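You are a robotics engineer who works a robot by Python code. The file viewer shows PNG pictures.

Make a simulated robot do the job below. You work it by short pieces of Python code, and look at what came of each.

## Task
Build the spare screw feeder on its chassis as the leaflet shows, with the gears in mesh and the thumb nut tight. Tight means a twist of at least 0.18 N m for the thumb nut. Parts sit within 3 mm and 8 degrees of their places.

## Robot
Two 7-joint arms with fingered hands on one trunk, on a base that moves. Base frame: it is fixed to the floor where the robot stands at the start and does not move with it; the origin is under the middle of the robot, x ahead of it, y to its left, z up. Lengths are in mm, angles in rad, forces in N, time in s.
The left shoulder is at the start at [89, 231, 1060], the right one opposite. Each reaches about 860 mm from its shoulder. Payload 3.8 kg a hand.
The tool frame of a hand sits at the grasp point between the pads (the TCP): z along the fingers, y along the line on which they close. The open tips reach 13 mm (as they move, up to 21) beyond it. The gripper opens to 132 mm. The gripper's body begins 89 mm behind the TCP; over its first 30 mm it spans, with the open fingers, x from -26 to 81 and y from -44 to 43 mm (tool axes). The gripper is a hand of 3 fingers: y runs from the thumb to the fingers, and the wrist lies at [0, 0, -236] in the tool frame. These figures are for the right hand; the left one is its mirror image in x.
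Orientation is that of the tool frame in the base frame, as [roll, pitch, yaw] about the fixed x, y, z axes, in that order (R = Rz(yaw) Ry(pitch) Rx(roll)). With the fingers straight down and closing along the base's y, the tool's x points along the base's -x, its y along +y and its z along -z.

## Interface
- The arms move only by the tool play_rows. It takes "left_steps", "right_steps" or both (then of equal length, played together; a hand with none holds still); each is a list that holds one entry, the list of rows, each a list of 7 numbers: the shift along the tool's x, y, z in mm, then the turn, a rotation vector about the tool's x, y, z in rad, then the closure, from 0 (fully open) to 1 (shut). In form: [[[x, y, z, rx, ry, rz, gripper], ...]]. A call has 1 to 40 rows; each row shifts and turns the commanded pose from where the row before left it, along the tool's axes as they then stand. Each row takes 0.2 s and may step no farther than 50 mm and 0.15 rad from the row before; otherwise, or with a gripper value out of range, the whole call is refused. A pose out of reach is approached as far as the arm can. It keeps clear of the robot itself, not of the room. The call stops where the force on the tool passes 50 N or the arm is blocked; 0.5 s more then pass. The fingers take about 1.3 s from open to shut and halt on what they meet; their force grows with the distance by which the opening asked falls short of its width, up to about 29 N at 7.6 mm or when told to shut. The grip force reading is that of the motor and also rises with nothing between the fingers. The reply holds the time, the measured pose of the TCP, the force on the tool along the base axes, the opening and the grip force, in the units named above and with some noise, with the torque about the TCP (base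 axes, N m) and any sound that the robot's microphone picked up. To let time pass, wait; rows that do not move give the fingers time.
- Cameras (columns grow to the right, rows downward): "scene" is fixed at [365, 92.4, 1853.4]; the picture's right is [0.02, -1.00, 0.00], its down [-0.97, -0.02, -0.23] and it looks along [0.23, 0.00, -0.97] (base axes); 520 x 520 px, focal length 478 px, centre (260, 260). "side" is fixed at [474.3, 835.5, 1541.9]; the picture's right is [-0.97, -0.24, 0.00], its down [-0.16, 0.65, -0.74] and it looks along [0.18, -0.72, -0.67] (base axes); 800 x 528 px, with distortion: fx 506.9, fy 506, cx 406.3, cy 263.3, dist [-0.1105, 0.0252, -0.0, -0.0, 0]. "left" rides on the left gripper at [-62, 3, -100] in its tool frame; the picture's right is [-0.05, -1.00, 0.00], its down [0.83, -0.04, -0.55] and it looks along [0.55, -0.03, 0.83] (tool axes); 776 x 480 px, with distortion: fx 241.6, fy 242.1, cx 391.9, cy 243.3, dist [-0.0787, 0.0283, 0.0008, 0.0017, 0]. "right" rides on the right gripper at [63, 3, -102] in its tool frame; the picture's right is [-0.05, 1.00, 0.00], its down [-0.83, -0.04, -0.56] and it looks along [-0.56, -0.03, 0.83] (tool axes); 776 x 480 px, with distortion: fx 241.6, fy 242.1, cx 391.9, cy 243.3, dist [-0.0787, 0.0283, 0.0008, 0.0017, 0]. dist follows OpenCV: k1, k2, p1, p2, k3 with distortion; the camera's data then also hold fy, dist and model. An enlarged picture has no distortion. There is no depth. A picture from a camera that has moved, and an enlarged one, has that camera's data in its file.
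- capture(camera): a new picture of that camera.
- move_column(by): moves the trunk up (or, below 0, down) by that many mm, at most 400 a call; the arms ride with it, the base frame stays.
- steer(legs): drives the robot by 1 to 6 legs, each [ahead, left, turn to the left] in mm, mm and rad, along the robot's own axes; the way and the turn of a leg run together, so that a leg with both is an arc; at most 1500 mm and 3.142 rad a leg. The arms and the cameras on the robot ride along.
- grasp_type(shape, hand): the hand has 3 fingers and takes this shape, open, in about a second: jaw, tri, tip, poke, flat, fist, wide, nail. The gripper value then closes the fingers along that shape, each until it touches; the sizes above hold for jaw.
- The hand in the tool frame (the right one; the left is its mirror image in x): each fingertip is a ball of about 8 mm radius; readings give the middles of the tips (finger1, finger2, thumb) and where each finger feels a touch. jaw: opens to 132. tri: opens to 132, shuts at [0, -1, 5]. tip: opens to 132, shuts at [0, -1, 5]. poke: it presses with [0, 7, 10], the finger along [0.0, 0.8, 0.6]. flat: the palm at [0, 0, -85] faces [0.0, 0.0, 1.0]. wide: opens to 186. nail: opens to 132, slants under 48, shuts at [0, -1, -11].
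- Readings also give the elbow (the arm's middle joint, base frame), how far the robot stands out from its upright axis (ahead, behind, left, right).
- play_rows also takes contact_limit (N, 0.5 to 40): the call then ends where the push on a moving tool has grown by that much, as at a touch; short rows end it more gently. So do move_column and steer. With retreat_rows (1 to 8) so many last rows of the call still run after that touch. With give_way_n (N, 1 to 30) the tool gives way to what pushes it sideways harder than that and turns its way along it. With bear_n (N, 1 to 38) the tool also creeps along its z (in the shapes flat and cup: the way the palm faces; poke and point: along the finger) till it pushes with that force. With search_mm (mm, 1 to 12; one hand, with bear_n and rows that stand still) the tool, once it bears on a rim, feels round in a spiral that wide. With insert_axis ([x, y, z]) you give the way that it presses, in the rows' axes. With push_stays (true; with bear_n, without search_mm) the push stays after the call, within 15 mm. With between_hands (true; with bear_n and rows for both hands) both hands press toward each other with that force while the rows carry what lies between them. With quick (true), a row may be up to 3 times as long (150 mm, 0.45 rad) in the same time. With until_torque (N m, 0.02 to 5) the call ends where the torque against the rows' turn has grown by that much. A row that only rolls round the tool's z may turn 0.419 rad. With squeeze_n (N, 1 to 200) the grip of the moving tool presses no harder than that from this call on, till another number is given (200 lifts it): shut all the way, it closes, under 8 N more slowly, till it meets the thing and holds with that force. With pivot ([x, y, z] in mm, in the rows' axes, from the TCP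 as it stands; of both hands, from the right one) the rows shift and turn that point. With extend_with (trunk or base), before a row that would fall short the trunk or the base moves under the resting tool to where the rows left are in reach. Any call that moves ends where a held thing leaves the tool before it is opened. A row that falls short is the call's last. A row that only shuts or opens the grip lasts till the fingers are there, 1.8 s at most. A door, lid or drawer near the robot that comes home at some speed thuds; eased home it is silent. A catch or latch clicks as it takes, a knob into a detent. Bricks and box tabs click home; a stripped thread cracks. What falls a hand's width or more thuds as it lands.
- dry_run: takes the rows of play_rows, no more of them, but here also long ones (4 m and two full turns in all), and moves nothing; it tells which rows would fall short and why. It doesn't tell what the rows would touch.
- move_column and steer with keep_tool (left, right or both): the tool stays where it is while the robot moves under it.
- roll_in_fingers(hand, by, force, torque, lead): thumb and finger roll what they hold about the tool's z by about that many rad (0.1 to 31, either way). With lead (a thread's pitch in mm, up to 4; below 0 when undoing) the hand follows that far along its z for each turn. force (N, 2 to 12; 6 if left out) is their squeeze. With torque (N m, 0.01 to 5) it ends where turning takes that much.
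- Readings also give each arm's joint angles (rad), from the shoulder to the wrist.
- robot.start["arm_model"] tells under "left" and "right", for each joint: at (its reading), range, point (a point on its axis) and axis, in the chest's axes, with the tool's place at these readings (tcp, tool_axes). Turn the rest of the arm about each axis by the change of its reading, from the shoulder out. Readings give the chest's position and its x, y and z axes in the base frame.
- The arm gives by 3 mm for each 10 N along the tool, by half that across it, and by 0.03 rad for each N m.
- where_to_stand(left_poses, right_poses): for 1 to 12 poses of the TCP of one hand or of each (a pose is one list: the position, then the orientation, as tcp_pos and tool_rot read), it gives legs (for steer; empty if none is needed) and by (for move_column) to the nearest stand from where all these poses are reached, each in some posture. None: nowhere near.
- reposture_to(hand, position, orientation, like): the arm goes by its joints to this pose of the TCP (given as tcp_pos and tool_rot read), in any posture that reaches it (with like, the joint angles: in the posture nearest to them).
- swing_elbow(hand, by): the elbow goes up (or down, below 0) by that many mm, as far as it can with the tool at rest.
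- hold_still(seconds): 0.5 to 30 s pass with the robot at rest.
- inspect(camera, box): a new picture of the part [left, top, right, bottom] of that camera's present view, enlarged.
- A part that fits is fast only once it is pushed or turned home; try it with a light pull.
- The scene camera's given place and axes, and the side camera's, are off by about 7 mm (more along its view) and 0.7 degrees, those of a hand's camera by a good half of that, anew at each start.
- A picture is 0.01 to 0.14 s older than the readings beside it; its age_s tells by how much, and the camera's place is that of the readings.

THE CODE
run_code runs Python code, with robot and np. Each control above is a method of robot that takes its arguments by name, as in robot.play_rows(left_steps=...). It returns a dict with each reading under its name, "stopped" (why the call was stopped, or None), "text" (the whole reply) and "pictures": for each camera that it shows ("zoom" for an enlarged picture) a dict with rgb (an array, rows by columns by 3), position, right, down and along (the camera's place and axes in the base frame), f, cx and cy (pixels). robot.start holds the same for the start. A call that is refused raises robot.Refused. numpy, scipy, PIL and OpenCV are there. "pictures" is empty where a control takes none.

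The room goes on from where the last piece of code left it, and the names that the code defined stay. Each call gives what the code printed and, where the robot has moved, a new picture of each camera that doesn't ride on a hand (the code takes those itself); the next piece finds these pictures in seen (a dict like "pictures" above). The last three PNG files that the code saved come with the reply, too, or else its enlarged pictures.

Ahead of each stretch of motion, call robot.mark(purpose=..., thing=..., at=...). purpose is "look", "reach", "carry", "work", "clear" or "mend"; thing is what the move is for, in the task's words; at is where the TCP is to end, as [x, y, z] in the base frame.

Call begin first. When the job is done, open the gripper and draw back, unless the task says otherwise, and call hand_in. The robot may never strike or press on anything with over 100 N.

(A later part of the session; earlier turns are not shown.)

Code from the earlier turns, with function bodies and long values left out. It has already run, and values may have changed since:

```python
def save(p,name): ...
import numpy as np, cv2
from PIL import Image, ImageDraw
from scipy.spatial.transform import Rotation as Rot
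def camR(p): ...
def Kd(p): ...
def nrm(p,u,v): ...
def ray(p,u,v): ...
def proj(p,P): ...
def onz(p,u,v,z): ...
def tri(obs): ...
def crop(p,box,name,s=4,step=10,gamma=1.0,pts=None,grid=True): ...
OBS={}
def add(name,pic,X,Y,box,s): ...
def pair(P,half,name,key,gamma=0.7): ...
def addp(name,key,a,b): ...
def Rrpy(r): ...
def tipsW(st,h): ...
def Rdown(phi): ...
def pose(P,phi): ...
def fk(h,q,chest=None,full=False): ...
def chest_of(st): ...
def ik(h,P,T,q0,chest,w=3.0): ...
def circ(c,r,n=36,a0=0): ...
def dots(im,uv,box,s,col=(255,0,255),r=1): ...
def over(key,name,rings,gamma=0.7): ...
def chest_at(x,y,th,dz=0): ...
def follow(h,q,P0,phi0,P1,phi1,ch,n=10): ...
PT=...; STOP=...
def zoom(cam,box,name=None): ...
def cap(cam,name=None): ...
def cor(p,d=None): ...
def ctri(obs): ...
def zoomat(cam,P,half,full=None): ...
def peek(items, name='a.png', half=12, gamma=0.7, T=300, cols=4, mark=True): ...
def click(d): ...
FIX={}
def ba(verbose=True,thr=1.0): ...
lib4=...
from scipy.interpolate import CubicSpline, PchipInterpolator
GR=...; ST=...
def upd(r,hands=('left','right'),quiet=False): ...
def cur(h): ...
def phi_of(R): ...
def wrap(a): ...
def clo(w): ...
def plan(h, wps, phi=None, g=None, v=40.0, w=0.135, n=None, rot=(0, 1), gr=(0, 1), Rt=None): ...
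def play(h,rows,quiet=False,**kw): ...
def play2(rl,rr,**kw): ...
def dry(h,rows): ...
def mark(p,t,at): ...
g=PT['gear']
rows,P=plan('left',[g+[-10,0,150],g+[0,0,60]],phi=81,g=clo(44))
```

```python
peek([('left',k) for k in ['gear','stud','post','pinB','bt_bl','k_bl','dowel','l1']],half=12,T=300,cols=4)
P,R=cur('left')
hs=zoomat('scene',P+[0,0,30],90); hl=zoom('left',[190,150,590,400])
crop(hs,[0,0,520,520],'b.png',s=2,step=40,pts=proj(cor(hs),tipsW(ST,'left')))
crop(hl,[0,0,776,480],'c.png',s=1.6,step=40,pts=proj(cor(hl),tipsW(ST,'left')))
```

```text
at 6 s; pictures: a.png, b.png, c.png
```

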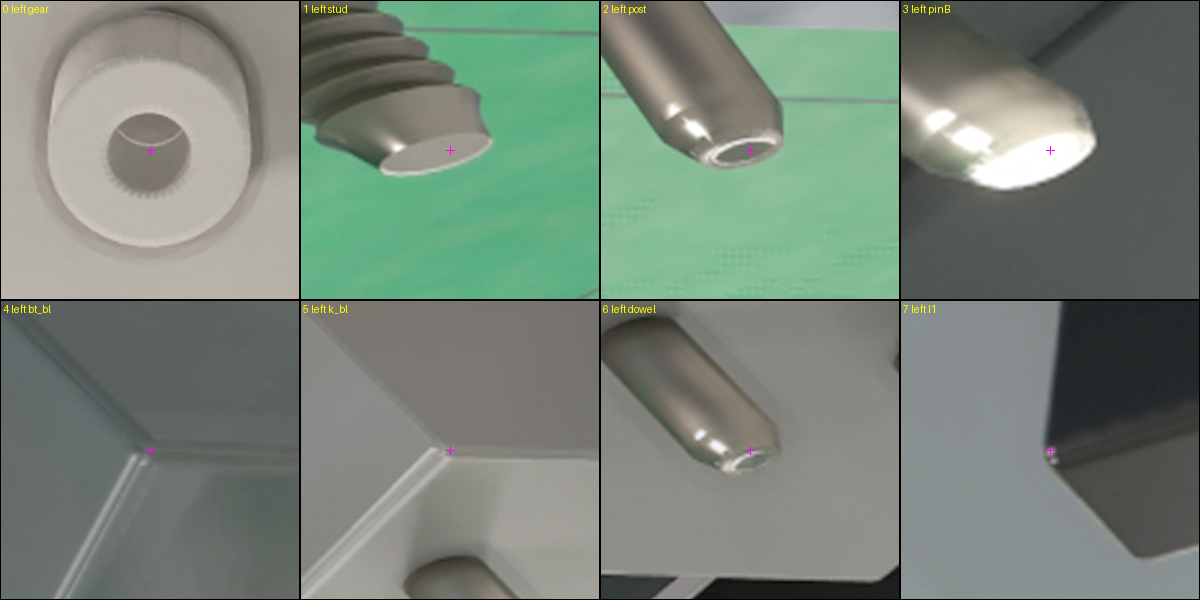

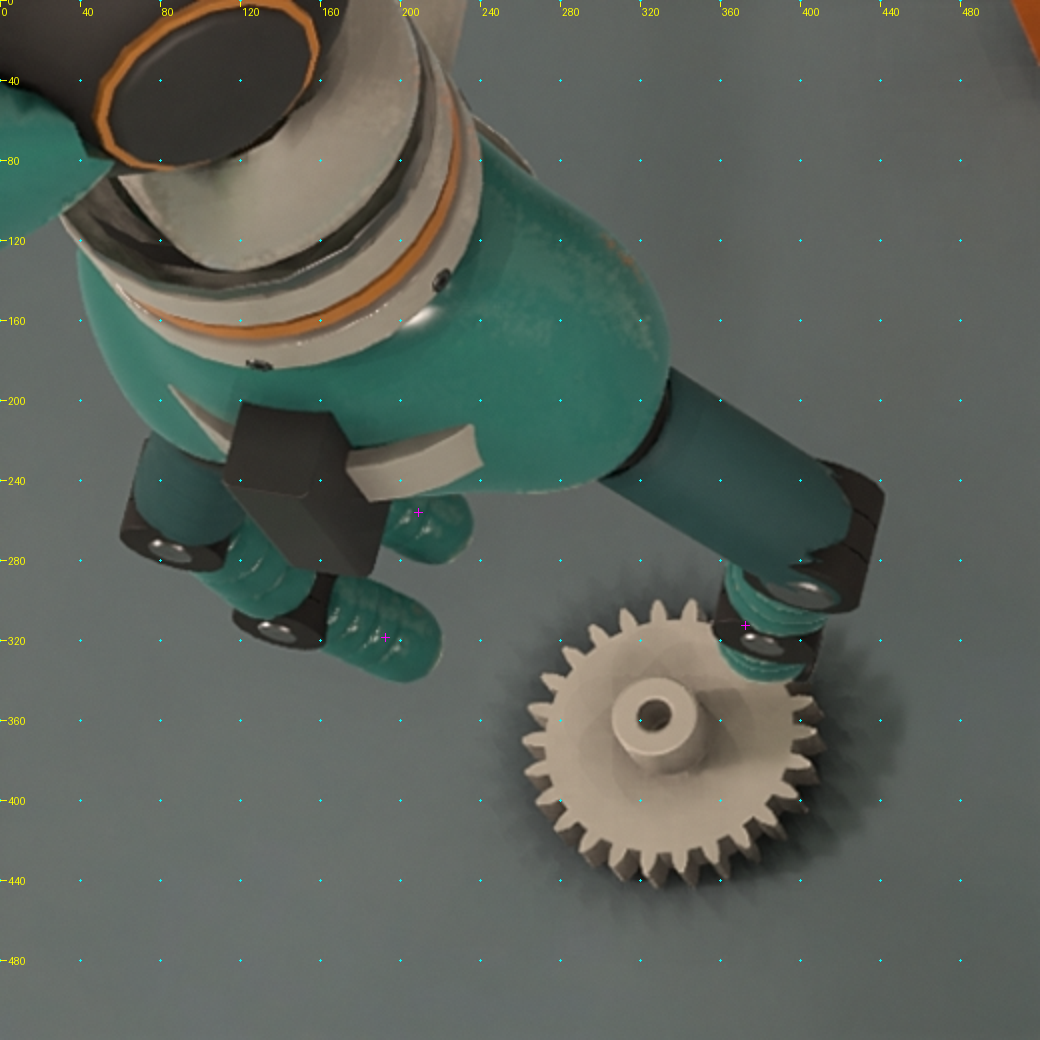

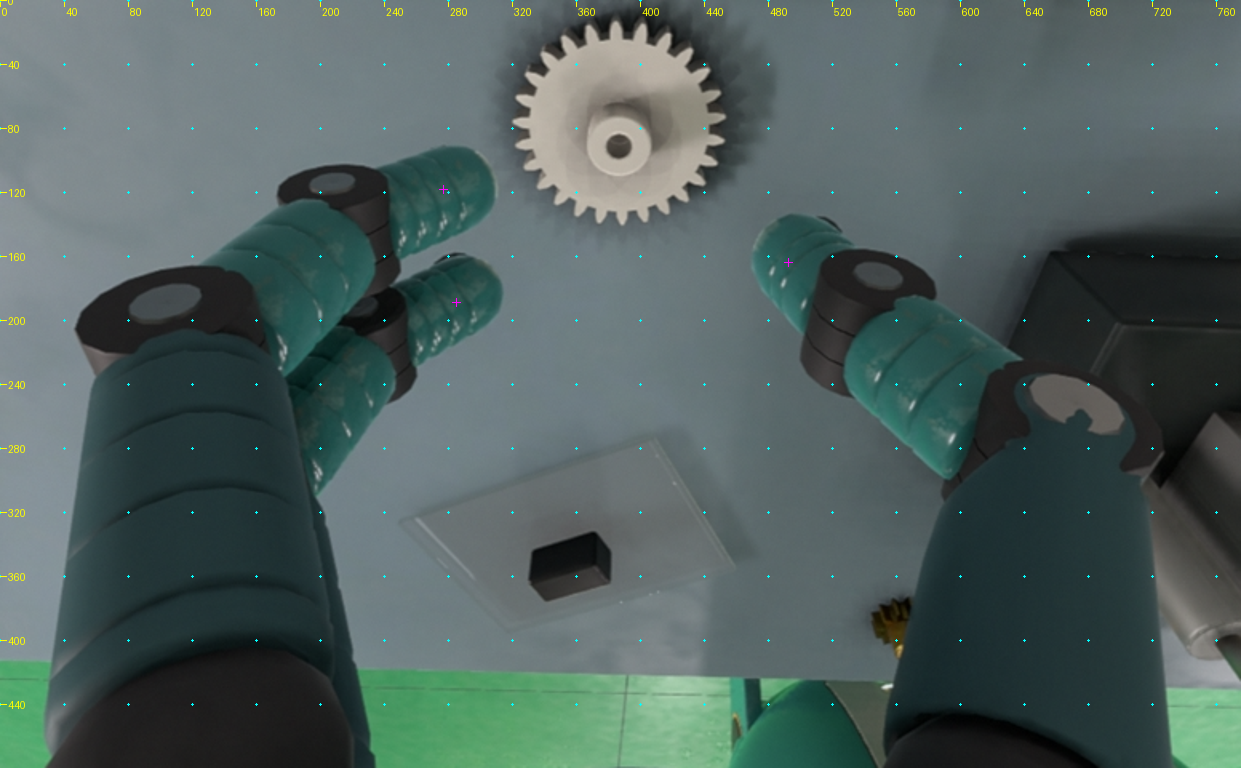

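```python
click({0:(149,152),1:(436,155),2:(742,151),3:(1034,159),4:(142,456),5:(442,453),6:(750,461)})
ba()
def toolray(h,p,u,v):
    P,R=cur(h); o,r=ray(cor(p),u,v); return R.T@(o-P),R.T@r
def ontool(h,p,u,v,ax,val):
    o,r=toolray(h,p,u,v); return o+r*(val-o[ax])/r[ax]
for n,(X,Y),x in [('f dip',(332,183),-22),('f pip',(165,302),-23.5),('t dip',(877,275),-10.5),('t pip',(1076,404),-12.5),('f dip edge',(278,190),-22),('f pip edge',(76,328),-23.5),('ftip',(497,187),-12),('ttip',(752,258),0),('t nail',(835,222),0),('f nail',(440,258),12)]:
    print(n,ontool('left',hl,X/1.6,Y/1.6,0,x))
for n,(X,Y),x in [('f dip',(276,630),22),('f pip',(170,551),23.5),('t dip',(765,644),10.5),('t pip',(808,594),12.5)]:
    print(n,ontool('left',hs,X/2,Y/2,0,x))
for k in ['gear','pinion','pinB','pinS','stud','o4b','r2b','w_bl','w_br','w_fr','w_fl']: print(k,PT[k])
```

```text
scene [ 1.18  1.04 -1.33 -0.61 -4.93  5.04]
side [ 3.62 -0.78  2.05  1.    0.57  3.37]
left [ -0.75  -0.03 -10.71  -1.08   2.76   4.93]
right [-0.45 -2.72  4.92  2.2   0.92 -1.11]
rms 0.16 big: []
stop noise max [0.1  0.11 0.12 1.26 0.89 0.39]
f dip [-22.    43.31 -14.54]
f pip [-23.5   49.22 -47.35]
t dip [-10.5  -39.55 -15.58]
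t pip [-12.5  -53.9  -46.38]
f dip edge [-22.    49.85 -17.49]
f pip edge [-23.5   55.26 -52.25]
ftip [-12.    23.17   6.98]
ttip [  0.   -24.56   5.72]
t nail [  0.   -44.56  21.76]
f nail [12.   38.65 20.75]
f dip [ 22.    42.91 -15.73]
f pip [ 23.5   49.13 -50.13]
t dip [ 10.5  -42.29 -16.23]
t pip [ 12.5  -58.65 -48.45]
gear [789.22 410.37 815.51]
pinion [543.58 309.36 816.24]
pinB [670.92 147.09 858.12]
pinS [632.87 153.31 858.04]
stud [687.43 229.58 918.12]
o4b [924.78 346.83 797.57]
r2b [754.04  58.11 798.06]
w_bl [719.91 183.34 866.72]
w_br [706.65 100.22 866.49]
w_fr [598.56 117.42 866.53]
w_fl [611.99 200.84 866.58]
at 6 s; pictures: none, as the robot has not moved
```

```python
g=PT['gear'].copy(); R=Rdown(81); tgt=g-R@np.array([0,2,0])
rows,P=plan('left',[np.r_[tgt[:2],826]],phi=81,g=clo(28),v=16)
r=play('left',rows); print(ST['left_fingertips'])
rows,P=plan('left',[np.r_[tgt[:2],815]],phi=81,v=2.2)
r=play('left',rows,contact_limit=2.5); print(ST['left_fingertips'])
zoom('left',[290,150,490,290],'a.png');
```

```text
t 7.6 stopped: None
  left [791.1 407.3 827.6] phi 81.0 tilt [-0.04  0.1 ] F [-0.2, 0.7, -0.2] T [0.03, -0.01, -0.03] w 26.3 gf 0.0 q [2.3, 1.405, -1.845, 1.812, -1.309, 1.285, -0.768]
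  > left joints allow a turn about the tool's z of: [2.269, -3.84]
[[-12.1, 20.4, 5.5], [12.5, 20.3, 4.8], [0.0, -19.1, 3.1]]
t 9.3 stopped: stopped in row 6 (left hand): the force on the tool changed by as much as was asked; the commanded pose now lies on the row's line, as far along as the tool got
  left [788.4 407.5 821.8] phi 81.0 tilt [-0.04  0.1 ] F [1.1, -0.2, 0.5] T [0.03, 0.0, 0.0] w 28.3 gf 0.0 q [2.288, 1.407, -1.845, 1.82, -1.319, 1.274, -0.761]
  > left_touch: [[-9.5, 21.3, 14.3], [10.4, 20.5, 13.9], -]
  > left joints allow a turn about the tool's z of: [2.269, -3.84]
  > stopped in row 6 (left hand): the force on the tool changed by as much as was asked; the commanded pose now lies on the row's line, as far along as the tool got
[[-11.1, 21.3, 5.0], [12.2, 22.8, 5.1], [0.5, -22.9, 3.8]]
at 9 s; pictures: scene, side, a.png
```

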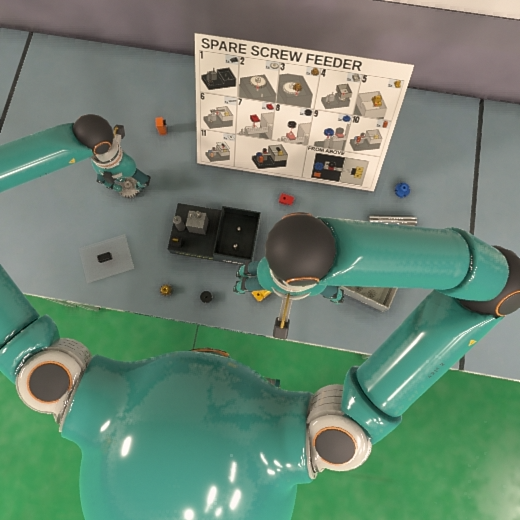

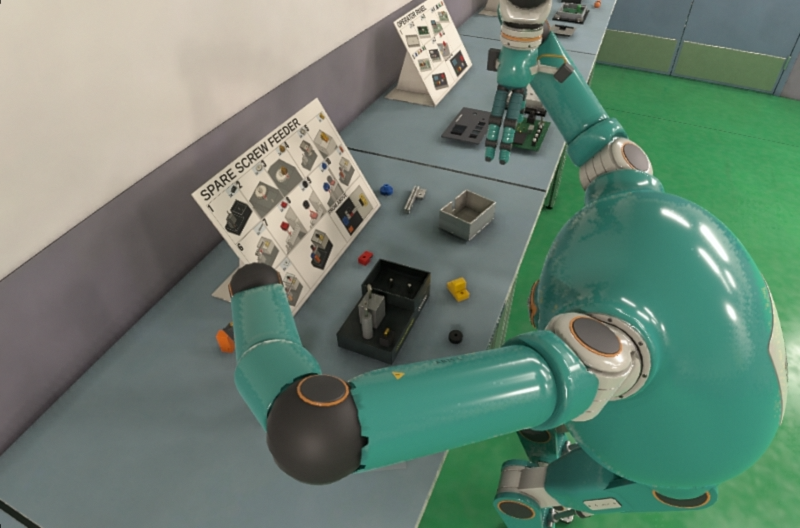

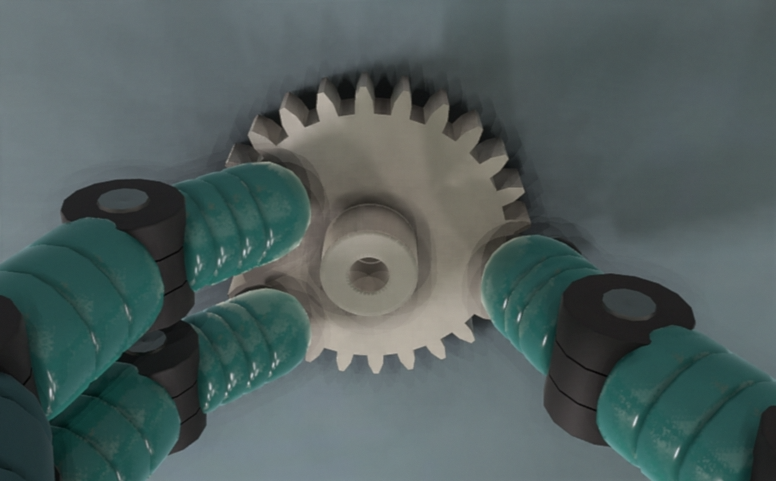

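```python
r=play('left',[[0,0,0,0,0,0,1.0]],squeeze_n=14); print(ST['left_fingertips'])
zoom('left',[290,150,490,290],'a.png');
```

```text
t 10.2 stopped: None
  left [788.4 407.8 821.8] phi 81.1 tilt [-0.04  0.1 ] F [-0.4, 0.8, 1.7] T [0.0, 0.02, -0.03] w 18.2 gf 0.8 q [2.288, 1.407, -1.845, 1.82, -1.318, 1.274, -0.761]
  > left_mean force: [0.33, 0.19, 1.05]
  > left_touch: [-, [13.1, 12.5, 13.3], -]
  > right_mean force: [-0.11, 0.07, 0.14]
  > left joints allow a turn about the tool's z of: [2.269, -3.84]
[[-12.0, 16.6, 5.3], [12.0, 14.6, 4.5], [-0.1, -19.5, 4.4]]
at 10 s; pictures: scene, side, a.png
```

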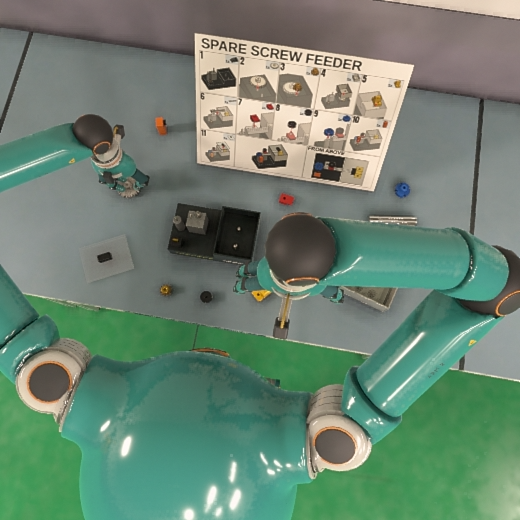

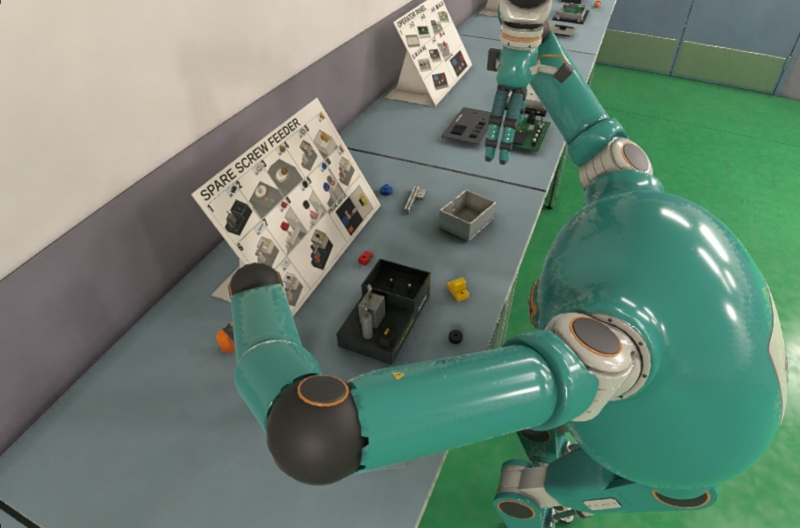

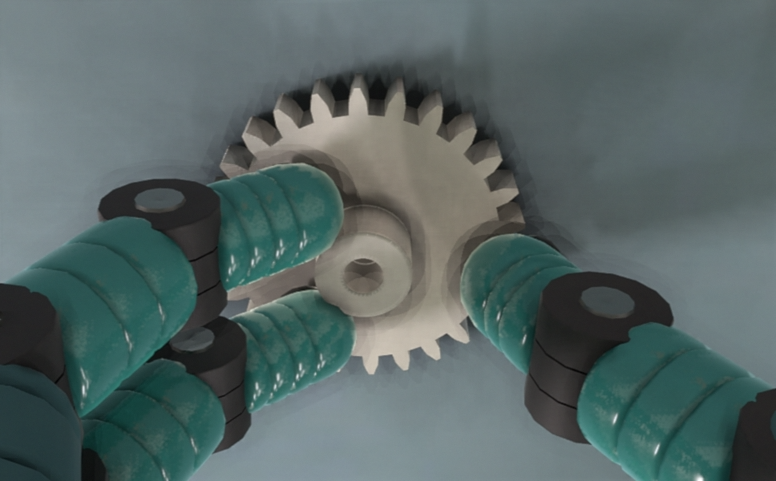

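```python
r=play('left',[[0,0,-0.6,0,0,0,1.0]]+[[0,0,0,0,0,0,1.0]]*4); print(ST['left_fingertips'])
zoom('left',[290,150,490,290],'a.png');
```

```text
t 11.7 stopped: None
  left [788.4 407.6 821.9] phi 81.1 tilt [-0.04  0.1 ] F [-0.6, -0.5, -0.1] T [-0.02, 0.0, -0.01] w 8.7 gf 9.5 q [2.288, 1.407, -1.845, 1.82, -1.318, 1.274, -0.761]
  > left_mean force: [-0.18, -0.04, 0.29]
  > left_touch: [[-6.5, 7.7, 5.0], [5.3, 2.3, 4.0], [-0.5, -5.2, 4.5]]
  > right_mean force: [0.11, -0.28, 0.09]
  > left joints allow a turn about the tool's z of: [2.269, -3.84]
[[-12.0, 13.3, 4.8], [12.2, 4.1, 2.4], [1.0, -13.1, 2.7]]
at 12 s; pictures: scene, side, a.png
```

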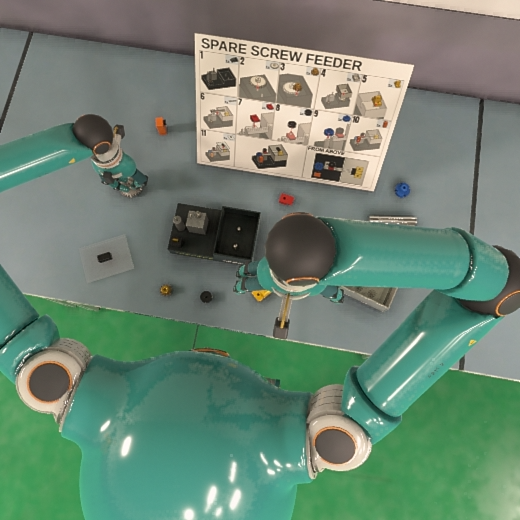

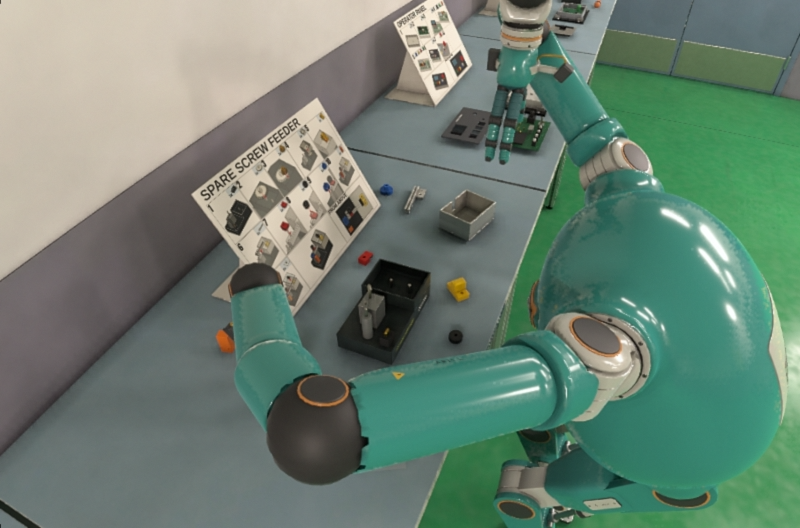

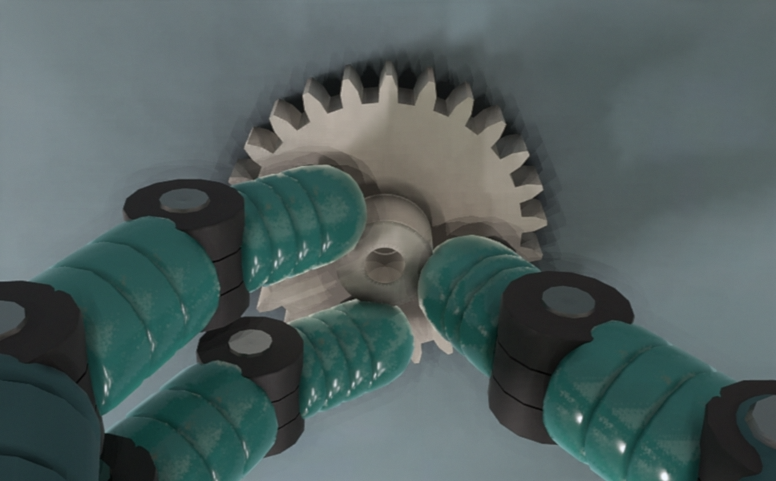

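```python
pg0=zoom('left',[340,165,440,265]); P,R=cur('left')
mark('carry','white gear',PT['pinB']+[0,0,30])
rows,_=plan('left',[P+[0,0,25]],v=7)
r=play('left',rows); print(ST['left_fingertips'])
pg1=zoom('left',[340,165,440,265])
im=Image.new('RGB',(1200,720)); im.paste(crop(pg0,[190,0,590,480],None,s=1.5,step=40),(0,0)); im.paste(crop(pg1,[190,0,590,480],None,s=1.5,step=40),(600,0)); im.save('a.png')
```

```text
t 13.1 stopped: stopped in row 5 (left hand): the held thing left the tool; the commanded pose is now the measured one
  left [788.4 406.9 838.5] phi 81.1 tilt [-0.06 -0.02] F [0.2, 0.7, 0.8] T [-0.01, 0.01, 0.0] w 0.1 gf 8.3 q [2.309, 1.417, -1.82, 1.817, -1.3, 1.316, -0.766]
  > left joints allow a turn about the tool's z of: [2.269, -3.84]
  > stopped in row 5 (left hand): the held thing left the tool; the commanded pose is now the measured one
[[-11.8, 4.8, 4.4], [11.6, 4.2, 5.0], [0.2, -7.1, 4.3]]
at 13 s; pictures: scene, side, a.png
```

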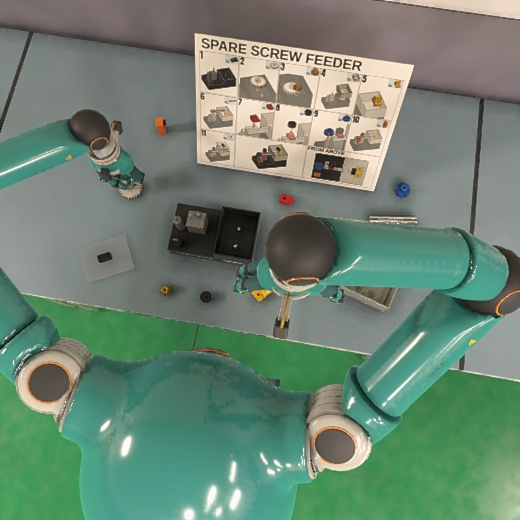

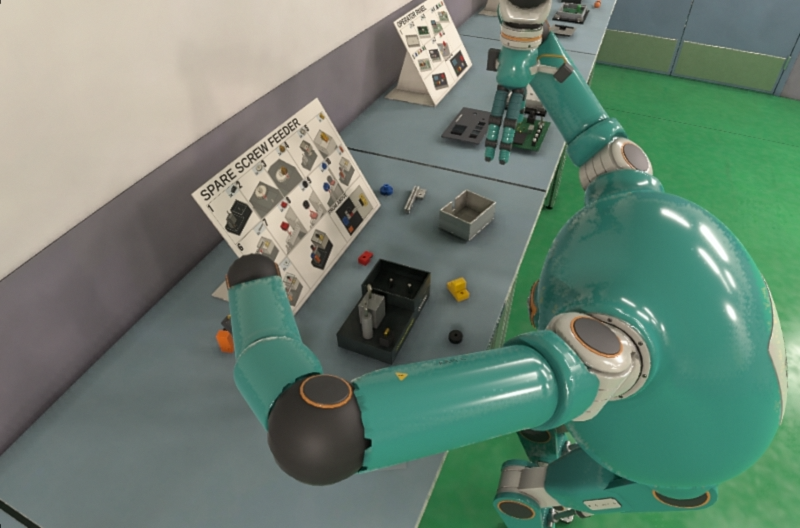

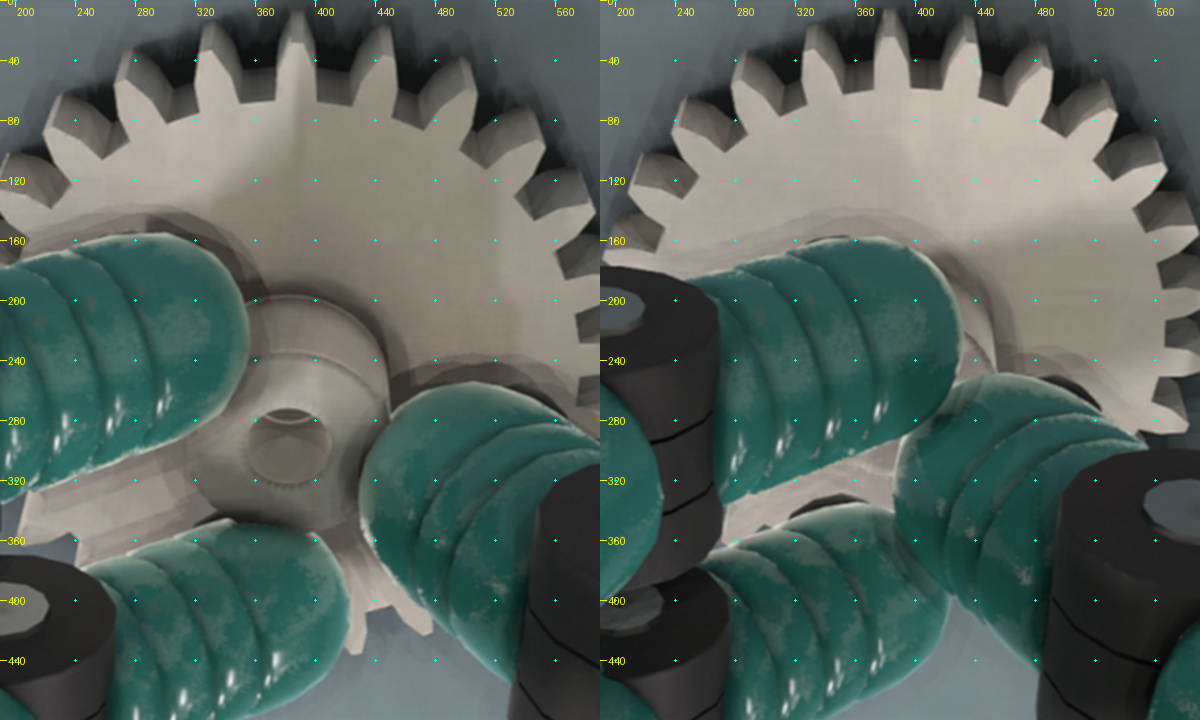

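```python
P,R=cur('left')
mark('mend','white gear',P)
r=upd(robot.grasp_type(shape='nail',hand='left'),('left',)); GR['left']=0.; print(ST['left_fingertips'])
r=play('left',[[0,0,0,0,0,0,clo(27)]]); print(ST['left_fingertips'])
hl=zoom('left',[230,130,560,380]); P,R=cur('left'); hs=zoomat('scene',P+[0,0,20],70)
crop(hl,[0,0,776,480],'a.png',s=1.6,step=40,pts=proj(cor(hl),tipsW(ST,'left')))
crop(hs,[0,0,520,520],'b.png',s=1.6,step=40,pts=proj(cor(hs),tipsW(ST,'left')))
```

```text
t 14.0 stopped: None
  left [788.2 406.9 838.7] phi 81.0 tilt [-0.04  0.1 ] F [-0.5, 0.5, -0.2] T [0.0, -0.02, 0.0] w 124.1 gf 0.2 q [2.309, 1.417, -1.82, 1.817, -1.3, 1.316, -0.764]
[[-12.0, 67.0, 7.9], [11.5, 70.8, 5.9], [0.5, -71.9, 5.4]]
t 16.4 stopped: None
  left [788.2 406.9 838.6] phi 81.1 tilt [-0.04  0.1 ] F [0.3, -0.6, -0.2] T [0.02, 0.0, 0.04] w 28.5 gf 0.0 q [2.309, 1.417, -1.82, 1.817, -1.3, 1.316, -0.764]
  > left_mean force: [-0.13, -0.02, -0.06]
  > right_mean force: [0.27, 0.0, 0.27]
  > left joints allow a turn about the tool's z of: [2.269, -3.84]
[[-12.3, 21.5, -11.4], [12.0, 21.4, -11.0], [0.3, -23.0, -11.5]]
at 16 s; pictures: scene, side, a.png, b.png
```

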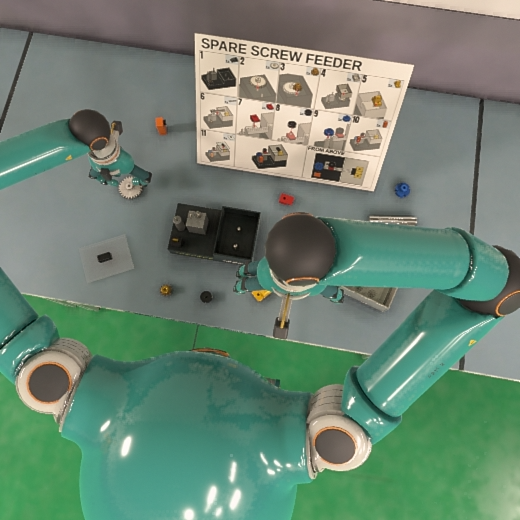

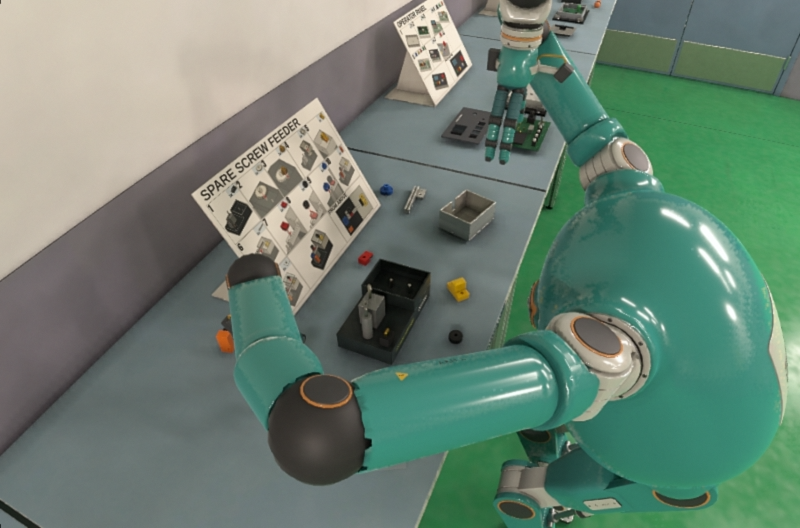

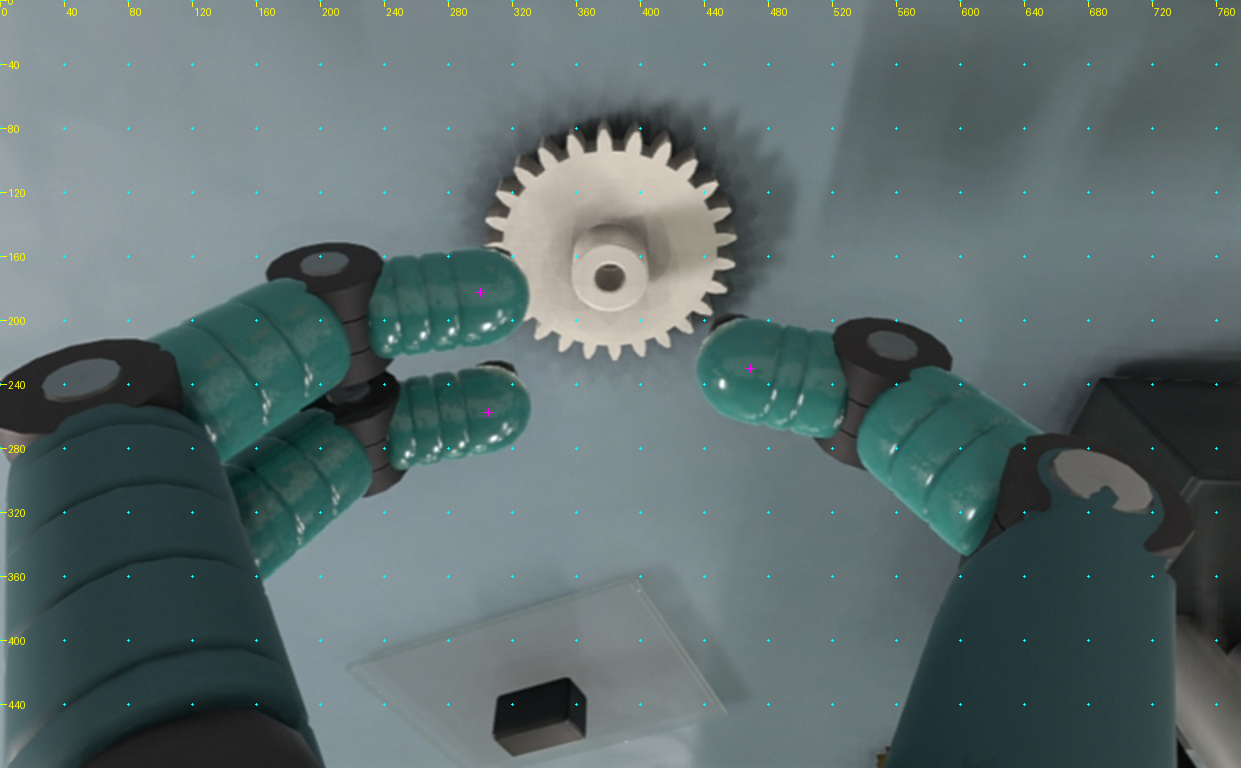

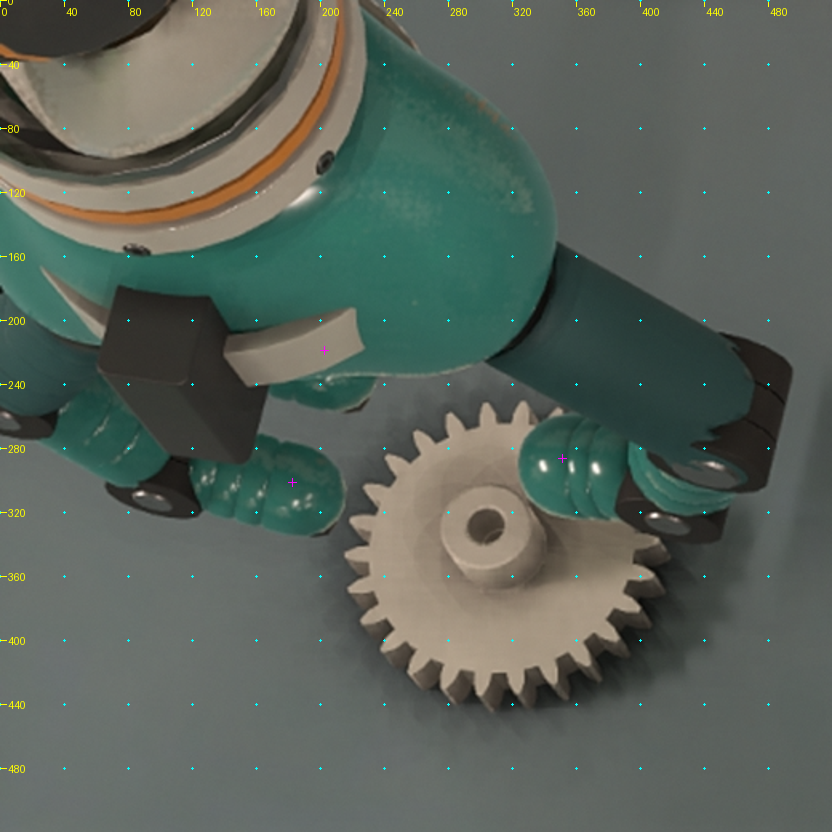

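```python
for n,(X,Y),x in [('f dip',(324,263),-22),('f pip',(82,379),-23.5),('t dip',(892,345),-10.5),('t pip',(1102,480),-12.5),('ftip',(528,295),-12),('ttip',(697,368),0)]:
    print(n,ontool('left',hl,X/1.6,Y/1.6,0,x))
for n,(X,Y),x in [('f dip',(152,500),22),('t dip',(667,522),10.5),('t pip',(712,473),12.5)]:
    print(n,ontool('left',hs,X/1.6,Y/1.6,0,x))
print(ctri([(hl,609.5/1.6,277/1.6),(hs,485/1.6,526/1.6)]))
print(onz(cor(hl),609.5/1.6,277/1.6,815.5),onz(cor(hl),609.5/1.6,277/1.6,817.5))
a=zoom('left',[385,195,475,255],'a.png')
```

```text
f dip [-22.    40.42 -22.14]
f pip [-23.5   54.19 -51.63]
t dip [-10.5  -41.51 -19.66]
t pip [-12.5  -55.11 -49.96]
ftip [-12.    14.06 -11.18]
ttip [  0.   -13.86 -12.44]
f dip [ 22.    40.46 -19.76]
t dip [ 10.5  -44.7  -16.65]
t pip [ 12.5  -60.61 -48.57]
(array([786.02, 407.41, 815.44]), [0.42, 0.42])
[785.91 407.81 815.5 ] [786.96 407.69 817.5 ]
at 16 s; pictures: a.png
```

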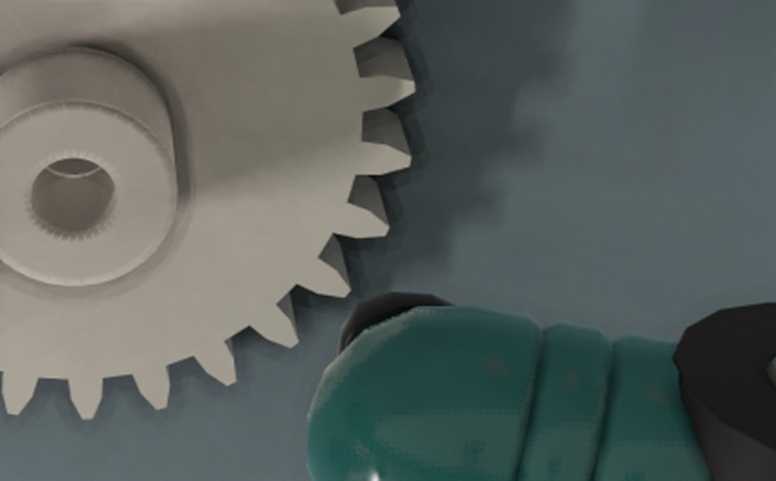

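```python
src=open('lib3.py').read()
src=src.replace("FIX={}; SAMEZ=[]","if 'FIX' not in globals(): FIX={}; SAMEZ=[]\nif 'ABSZ' not in globals(): ABSZ=[]").replace("        return np.r_[(err(x)/sg","        ex+=[(P[idx[k],2]-z)/sig for k,z,sig in ABSZ]\n        return np.r_[(err(x)/sg")
open('lib3.py','w').write(src); exec(src)
ABSZ.append(('gear',817.5,0.3))
T=tipsW(ST,'left')
for i,(X,Y) in enumerate([(480,297),(486,410),(747,369)]):
    FIX['nl%d'%i]=(T[i],0.7); OBS['nl%d'%i]=[(hl,X/1.6,Y/1.6)]
OBS['gear2']=[(hl,609.5/1.6,277/1.6),(hs,485/1.6,526/1.6)]
ba()
g=PT['gear2'].copy(); print(g, 'hub in first grip', (lambda o,r:o+r*(817.5-o[2])/r[2])(*ray(cor(pg0),383,297)))
R=Rdown(81); tgt=g-R@np.array([0,2,0])
mark('mend','white gear',np.r_[tgt[:2],805])
rows,P=plan('left',[np.r_[tgt[:2],810]],phi=81,v=10)
r=play('left',rows); print(ST['left_fingertips'])
zoom('left',[290,170,490,310],'a.png');
```

```text
scene [ 1.88  0.01 -2.32 -0.18 -5.52  5.32]
side [ 2.76 -2.54  1.53  0.75  0.39  3.89]
left [ -0.35  -0.08 -12.75  -1.11   2.23   4.98]
right [-0.34 -1.08  4.35  1.88  1.01 -0.77]
rms 0.17 big: []
stop noise max [0.12 0.12 0.12 1.25 1.   0.35]
[787.23 407.03 817.25] hub in first grip [790.99 407.83 817.5 ]
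t 17.4 stopped: None
  left [787.9 405.9 809.2] phi 81.1 tilt [-0.04  0.1 ] F [-0.5, 0.2, 0.9] T [0.01, 0.01, -0.01] w 28.0 gf 0.0 q [2.251, 1.398, -1.831, 1.829, -1.342, 1.253, -0.744]
  > left joints allow a turn about the tool's z of: [2.269, -3.84]
[[-12.3, 21.5, -11.4], [12.0, 21.4, -11.0], [0.3, -23.0, -11.5]]
at 17 s; pictures: scene, side, a.png
```

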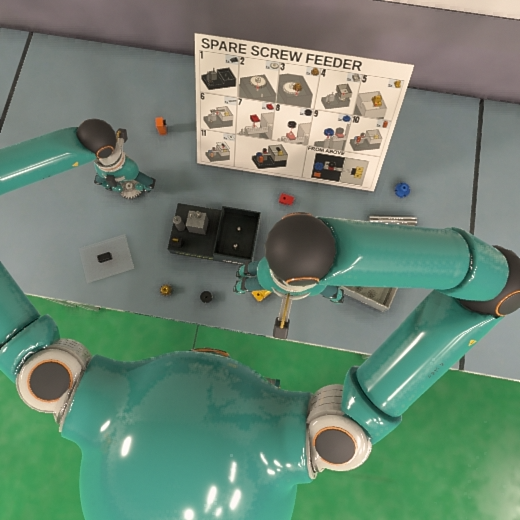

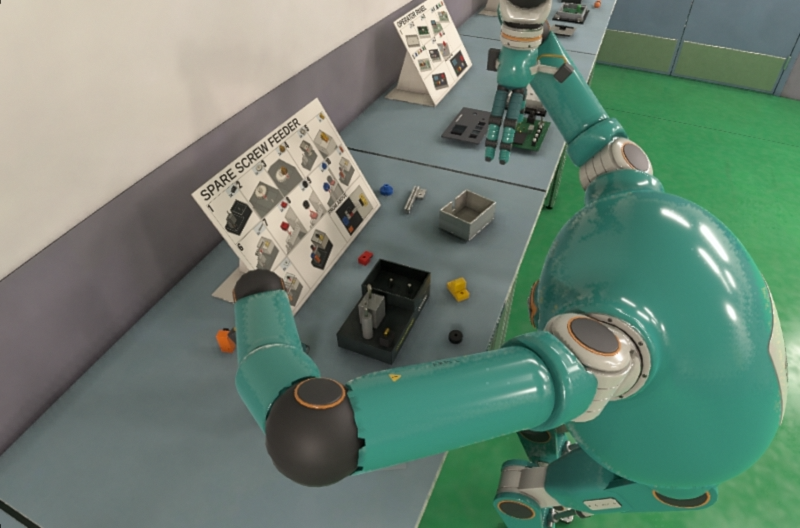

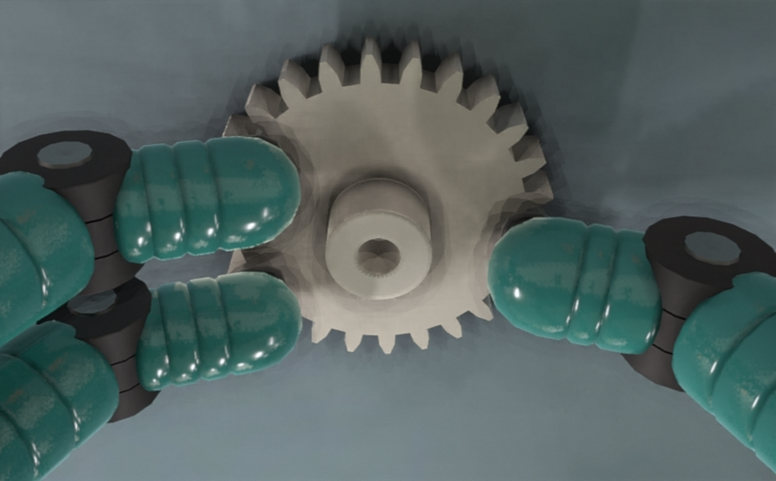

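```python
g0=GR['left']
r=play('left',[[0.4,-0.5,0,0,0,0,g0]]+[[0,0,0,0,0,0,g0]]*4,bear_n=3); print(ST['left_fingertips'])
r=play('left',[[0,0,0,0,0,0,1.0]]*5,bear_n=3,squeeze_n=8); print(ST['left_fingertips'])
zoom('left',[290,170,490,310],'a.png');
```

```text
t 18.7 stopped: None
  left [786.4 405.3 804.9] phi 81.1 tilt [0.07 0.08] F [-0.6, 1.6, 4.3] T [0.03, 0.0, 0.01] w 28.1 gf 0.1 q [2.241, 1.398, -1.833, 1.833, -1.351, 1.244, -0.738]
  > left_mean force: [-0.35, 0.4, 0.73]
  > left_touch: [[-10.7, 17.6, -2.7], [11.3, 17.6, -3.4], [-0.1, -23.0, -2.5]]
  > right_mean force: [-0.17, 0.23, -0.03]
  > left joints allow a turn about the tool's z of: [2.269, -3.84]
[[-12.3, 21.5, -11.4], [12.0, 21.4, -11.0], [0.3, -23.0, -11.5]]
t 20.2 stopped: None
  left [786.  405.9 805.5] phi 81.1 tilt [-0.04  0.1 ] F [0.0, 1.0, 2.0] T [0.0, -0.05, 0.02] w 8.3 gf 8.3 q [2.239, 1.396, -1.831, 1.831, -1.351, 1.244, -0.74]
  > left_mean force: [-0.03, 0.31, 2.94]
  > left_touch: [[-7.5, 8.4, -5.1], [8.6, 6.4, -5.4], [-0.2, -6.3, -12.1]]
  > right_mean force: [-0.04, 0.1, 0.1]
  > left joints allow a turn about the tool's z of: [2.269, -3.84]
[[-11.1, 10.4, -11.3], [11.8, 8.8, -11.1], [0.0, -13.6, -13.2]]
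at 20 s; pictures: scene, side, a.png
```

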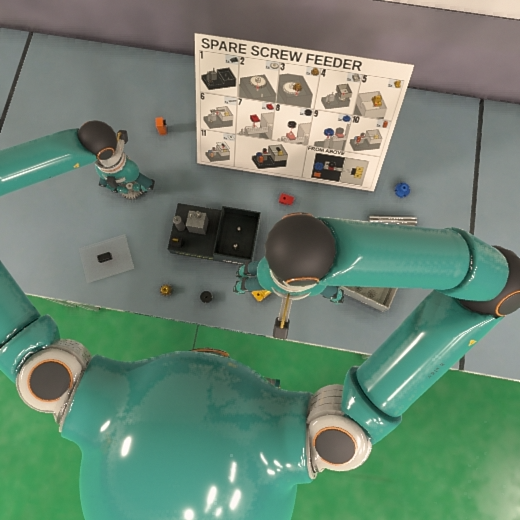

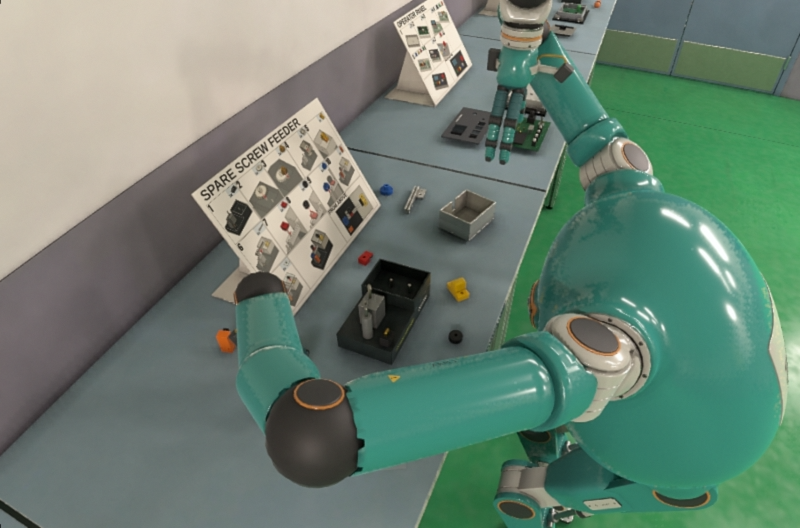

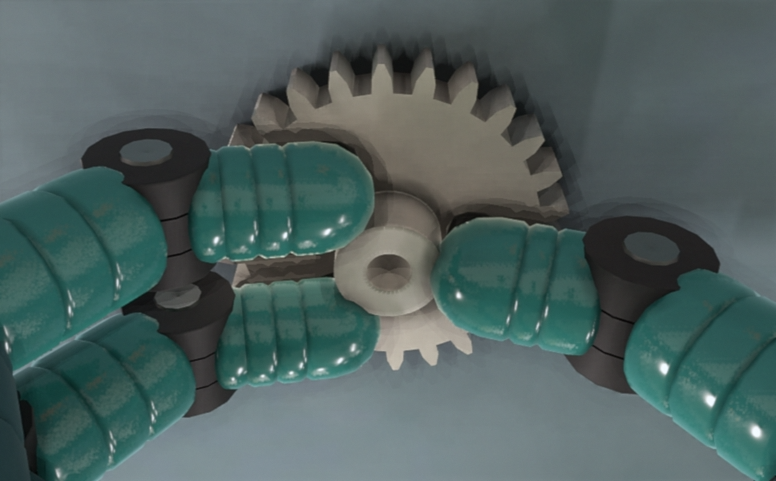

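```python
pg0=zoom('left',[340,185,440,285]); Pg0=cur('left')
mark('carry','white gear',PT['pinB']+[0,0,10])
r=play('left',[[0,0,-3,0,0,0,1.0],[0,0,-6,0,0,0,1.0],[0,0,-6,0,0,0,1.0]]); print(ST['left_fingertips'])
pg1=zoom('left',[340,185,440,285])
im=Image.new('RGB',(1200,720)); im.paste(crop(pg0,[190,0,590,480],None,s=1.5,step=40),(0,0)); im.paste(crop(pg1,[190,0,590,480],None,s=1.5,step=40),(600,0)); im.save('a.png')
```

```text
t 21.2 stopped: None
  left [786.5 405.5 818.3] phi 81.1 tilt [-0.06 -0.02] F [-0.1, 0.2, -0.4] T [-0.01, -0.01, 0.0] w 5.9 gf 5.2 q [2.26, 1.405, -1.815, 1.827, -1.333, 1.276, -0.745]
  > left_touch: [[-6.8, 6.1, -5.9], [7.4, 4.1, -7.6], [-0.7, -7.9, -11.0]]
  > left joints allow a turn about the tool's z of: [2.269, -3.84]
[[-12.1, 11.4, -10.1], [11.8, 8.8, -11.1], [0.4, -13.7, -12.4]]
at 21 s; pictures: scene, side, a.png
```

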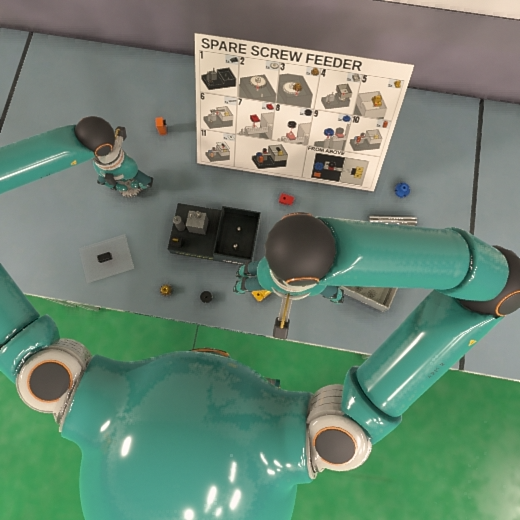

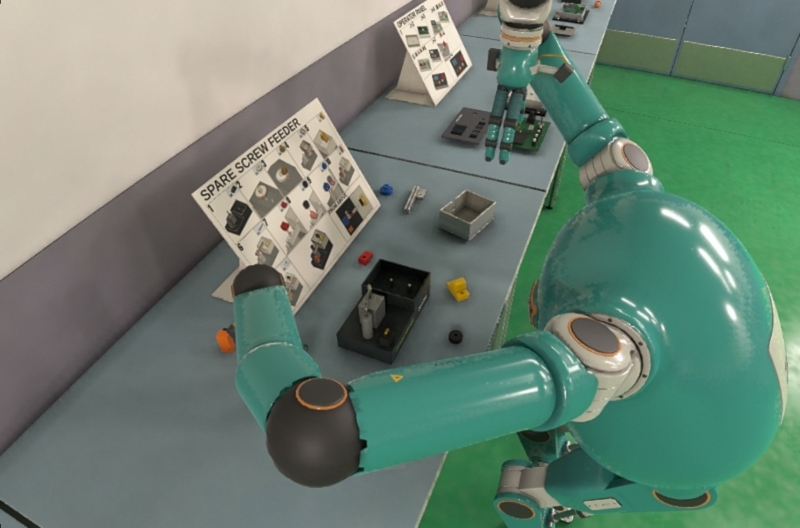

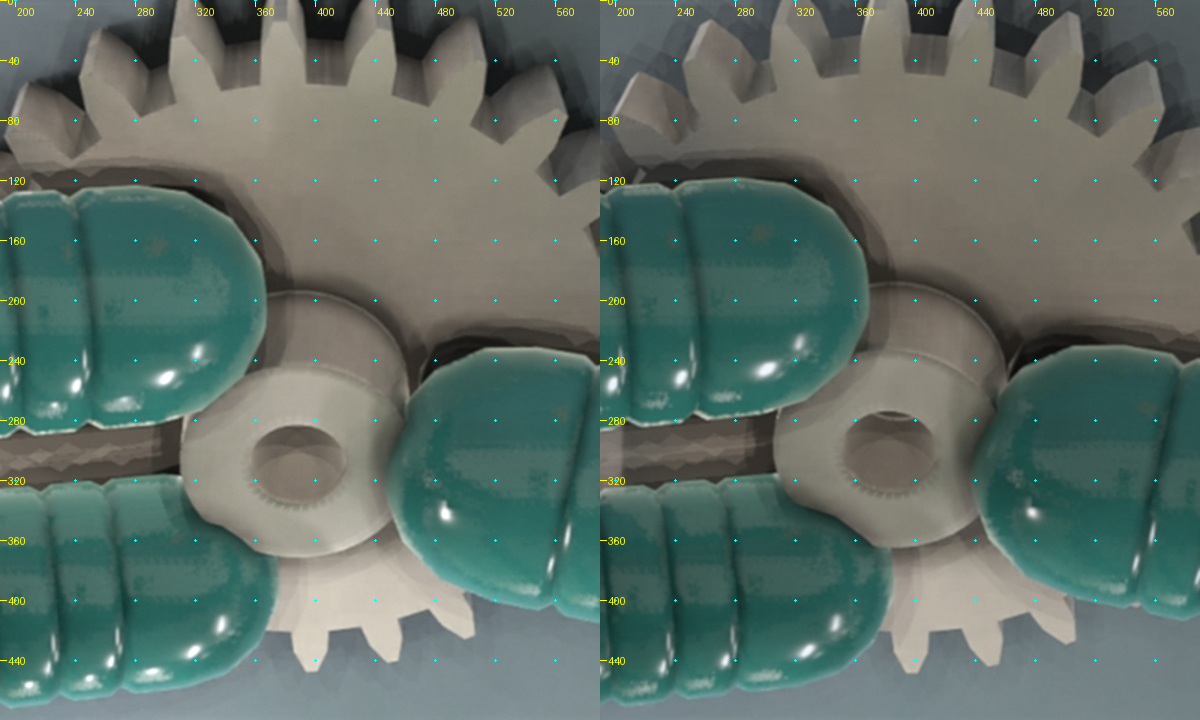

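```python
pb=PT['pinB']; print(pb,PT['w_bl'])
rows,P=plan('left',[[780,375,880],[742,240,935],pb+[4,6,55],pb+[0,0,28]],phi=81,v=30); dry('left',rows); print(len(rows))
r=play('left',rows); print(ST['left_fingertips'])
hl=zoom('left',[300,165,480,300]); crop(hl,[60,0,716,480],'a.png',s=2,step=40)
P,R=cur('left'); hd=zoomat('side',P+[0,0,-5],60); save(hd,'b.png'); cap('left','c.png');
```

```text
[672.01 146.99 859.84] [721.   183.2  868.45]
dry: every row is in reach
left fingertips at the last pose, as now bent (base frame): [[684.0, 156.0, 899.0], [660.0, 158.0, 900.0], [669.0, 135.0, 901.0]]
17
t 24.9 stopped: None
  left [669.9 148.1 889.3] phi 80.6 tilt [-0.   -0.38] F [-0.4, 0.0, 0.3] T [-0.01, 0.01, -0.01] w 5.6 gf 8.4 q [2.487, 0.815, -1.669, 1.838, -1.168, 1.316, -0.124]
  > left_touch: [[-6.5, 5.2, -6.4], [6.7, 4.4, -9.1], [-0.9, -7.6, -10.1]]
  > left joints allow a turn about the tool's z of: [2.967, -3.491]
[[-12.2, 10.4, -10.6], [12.2, 7.8, -10.7], [0.4, -13.7, -12.4]]
at 25 s; pictures: scene, side, a.png, b.png, c.png
```

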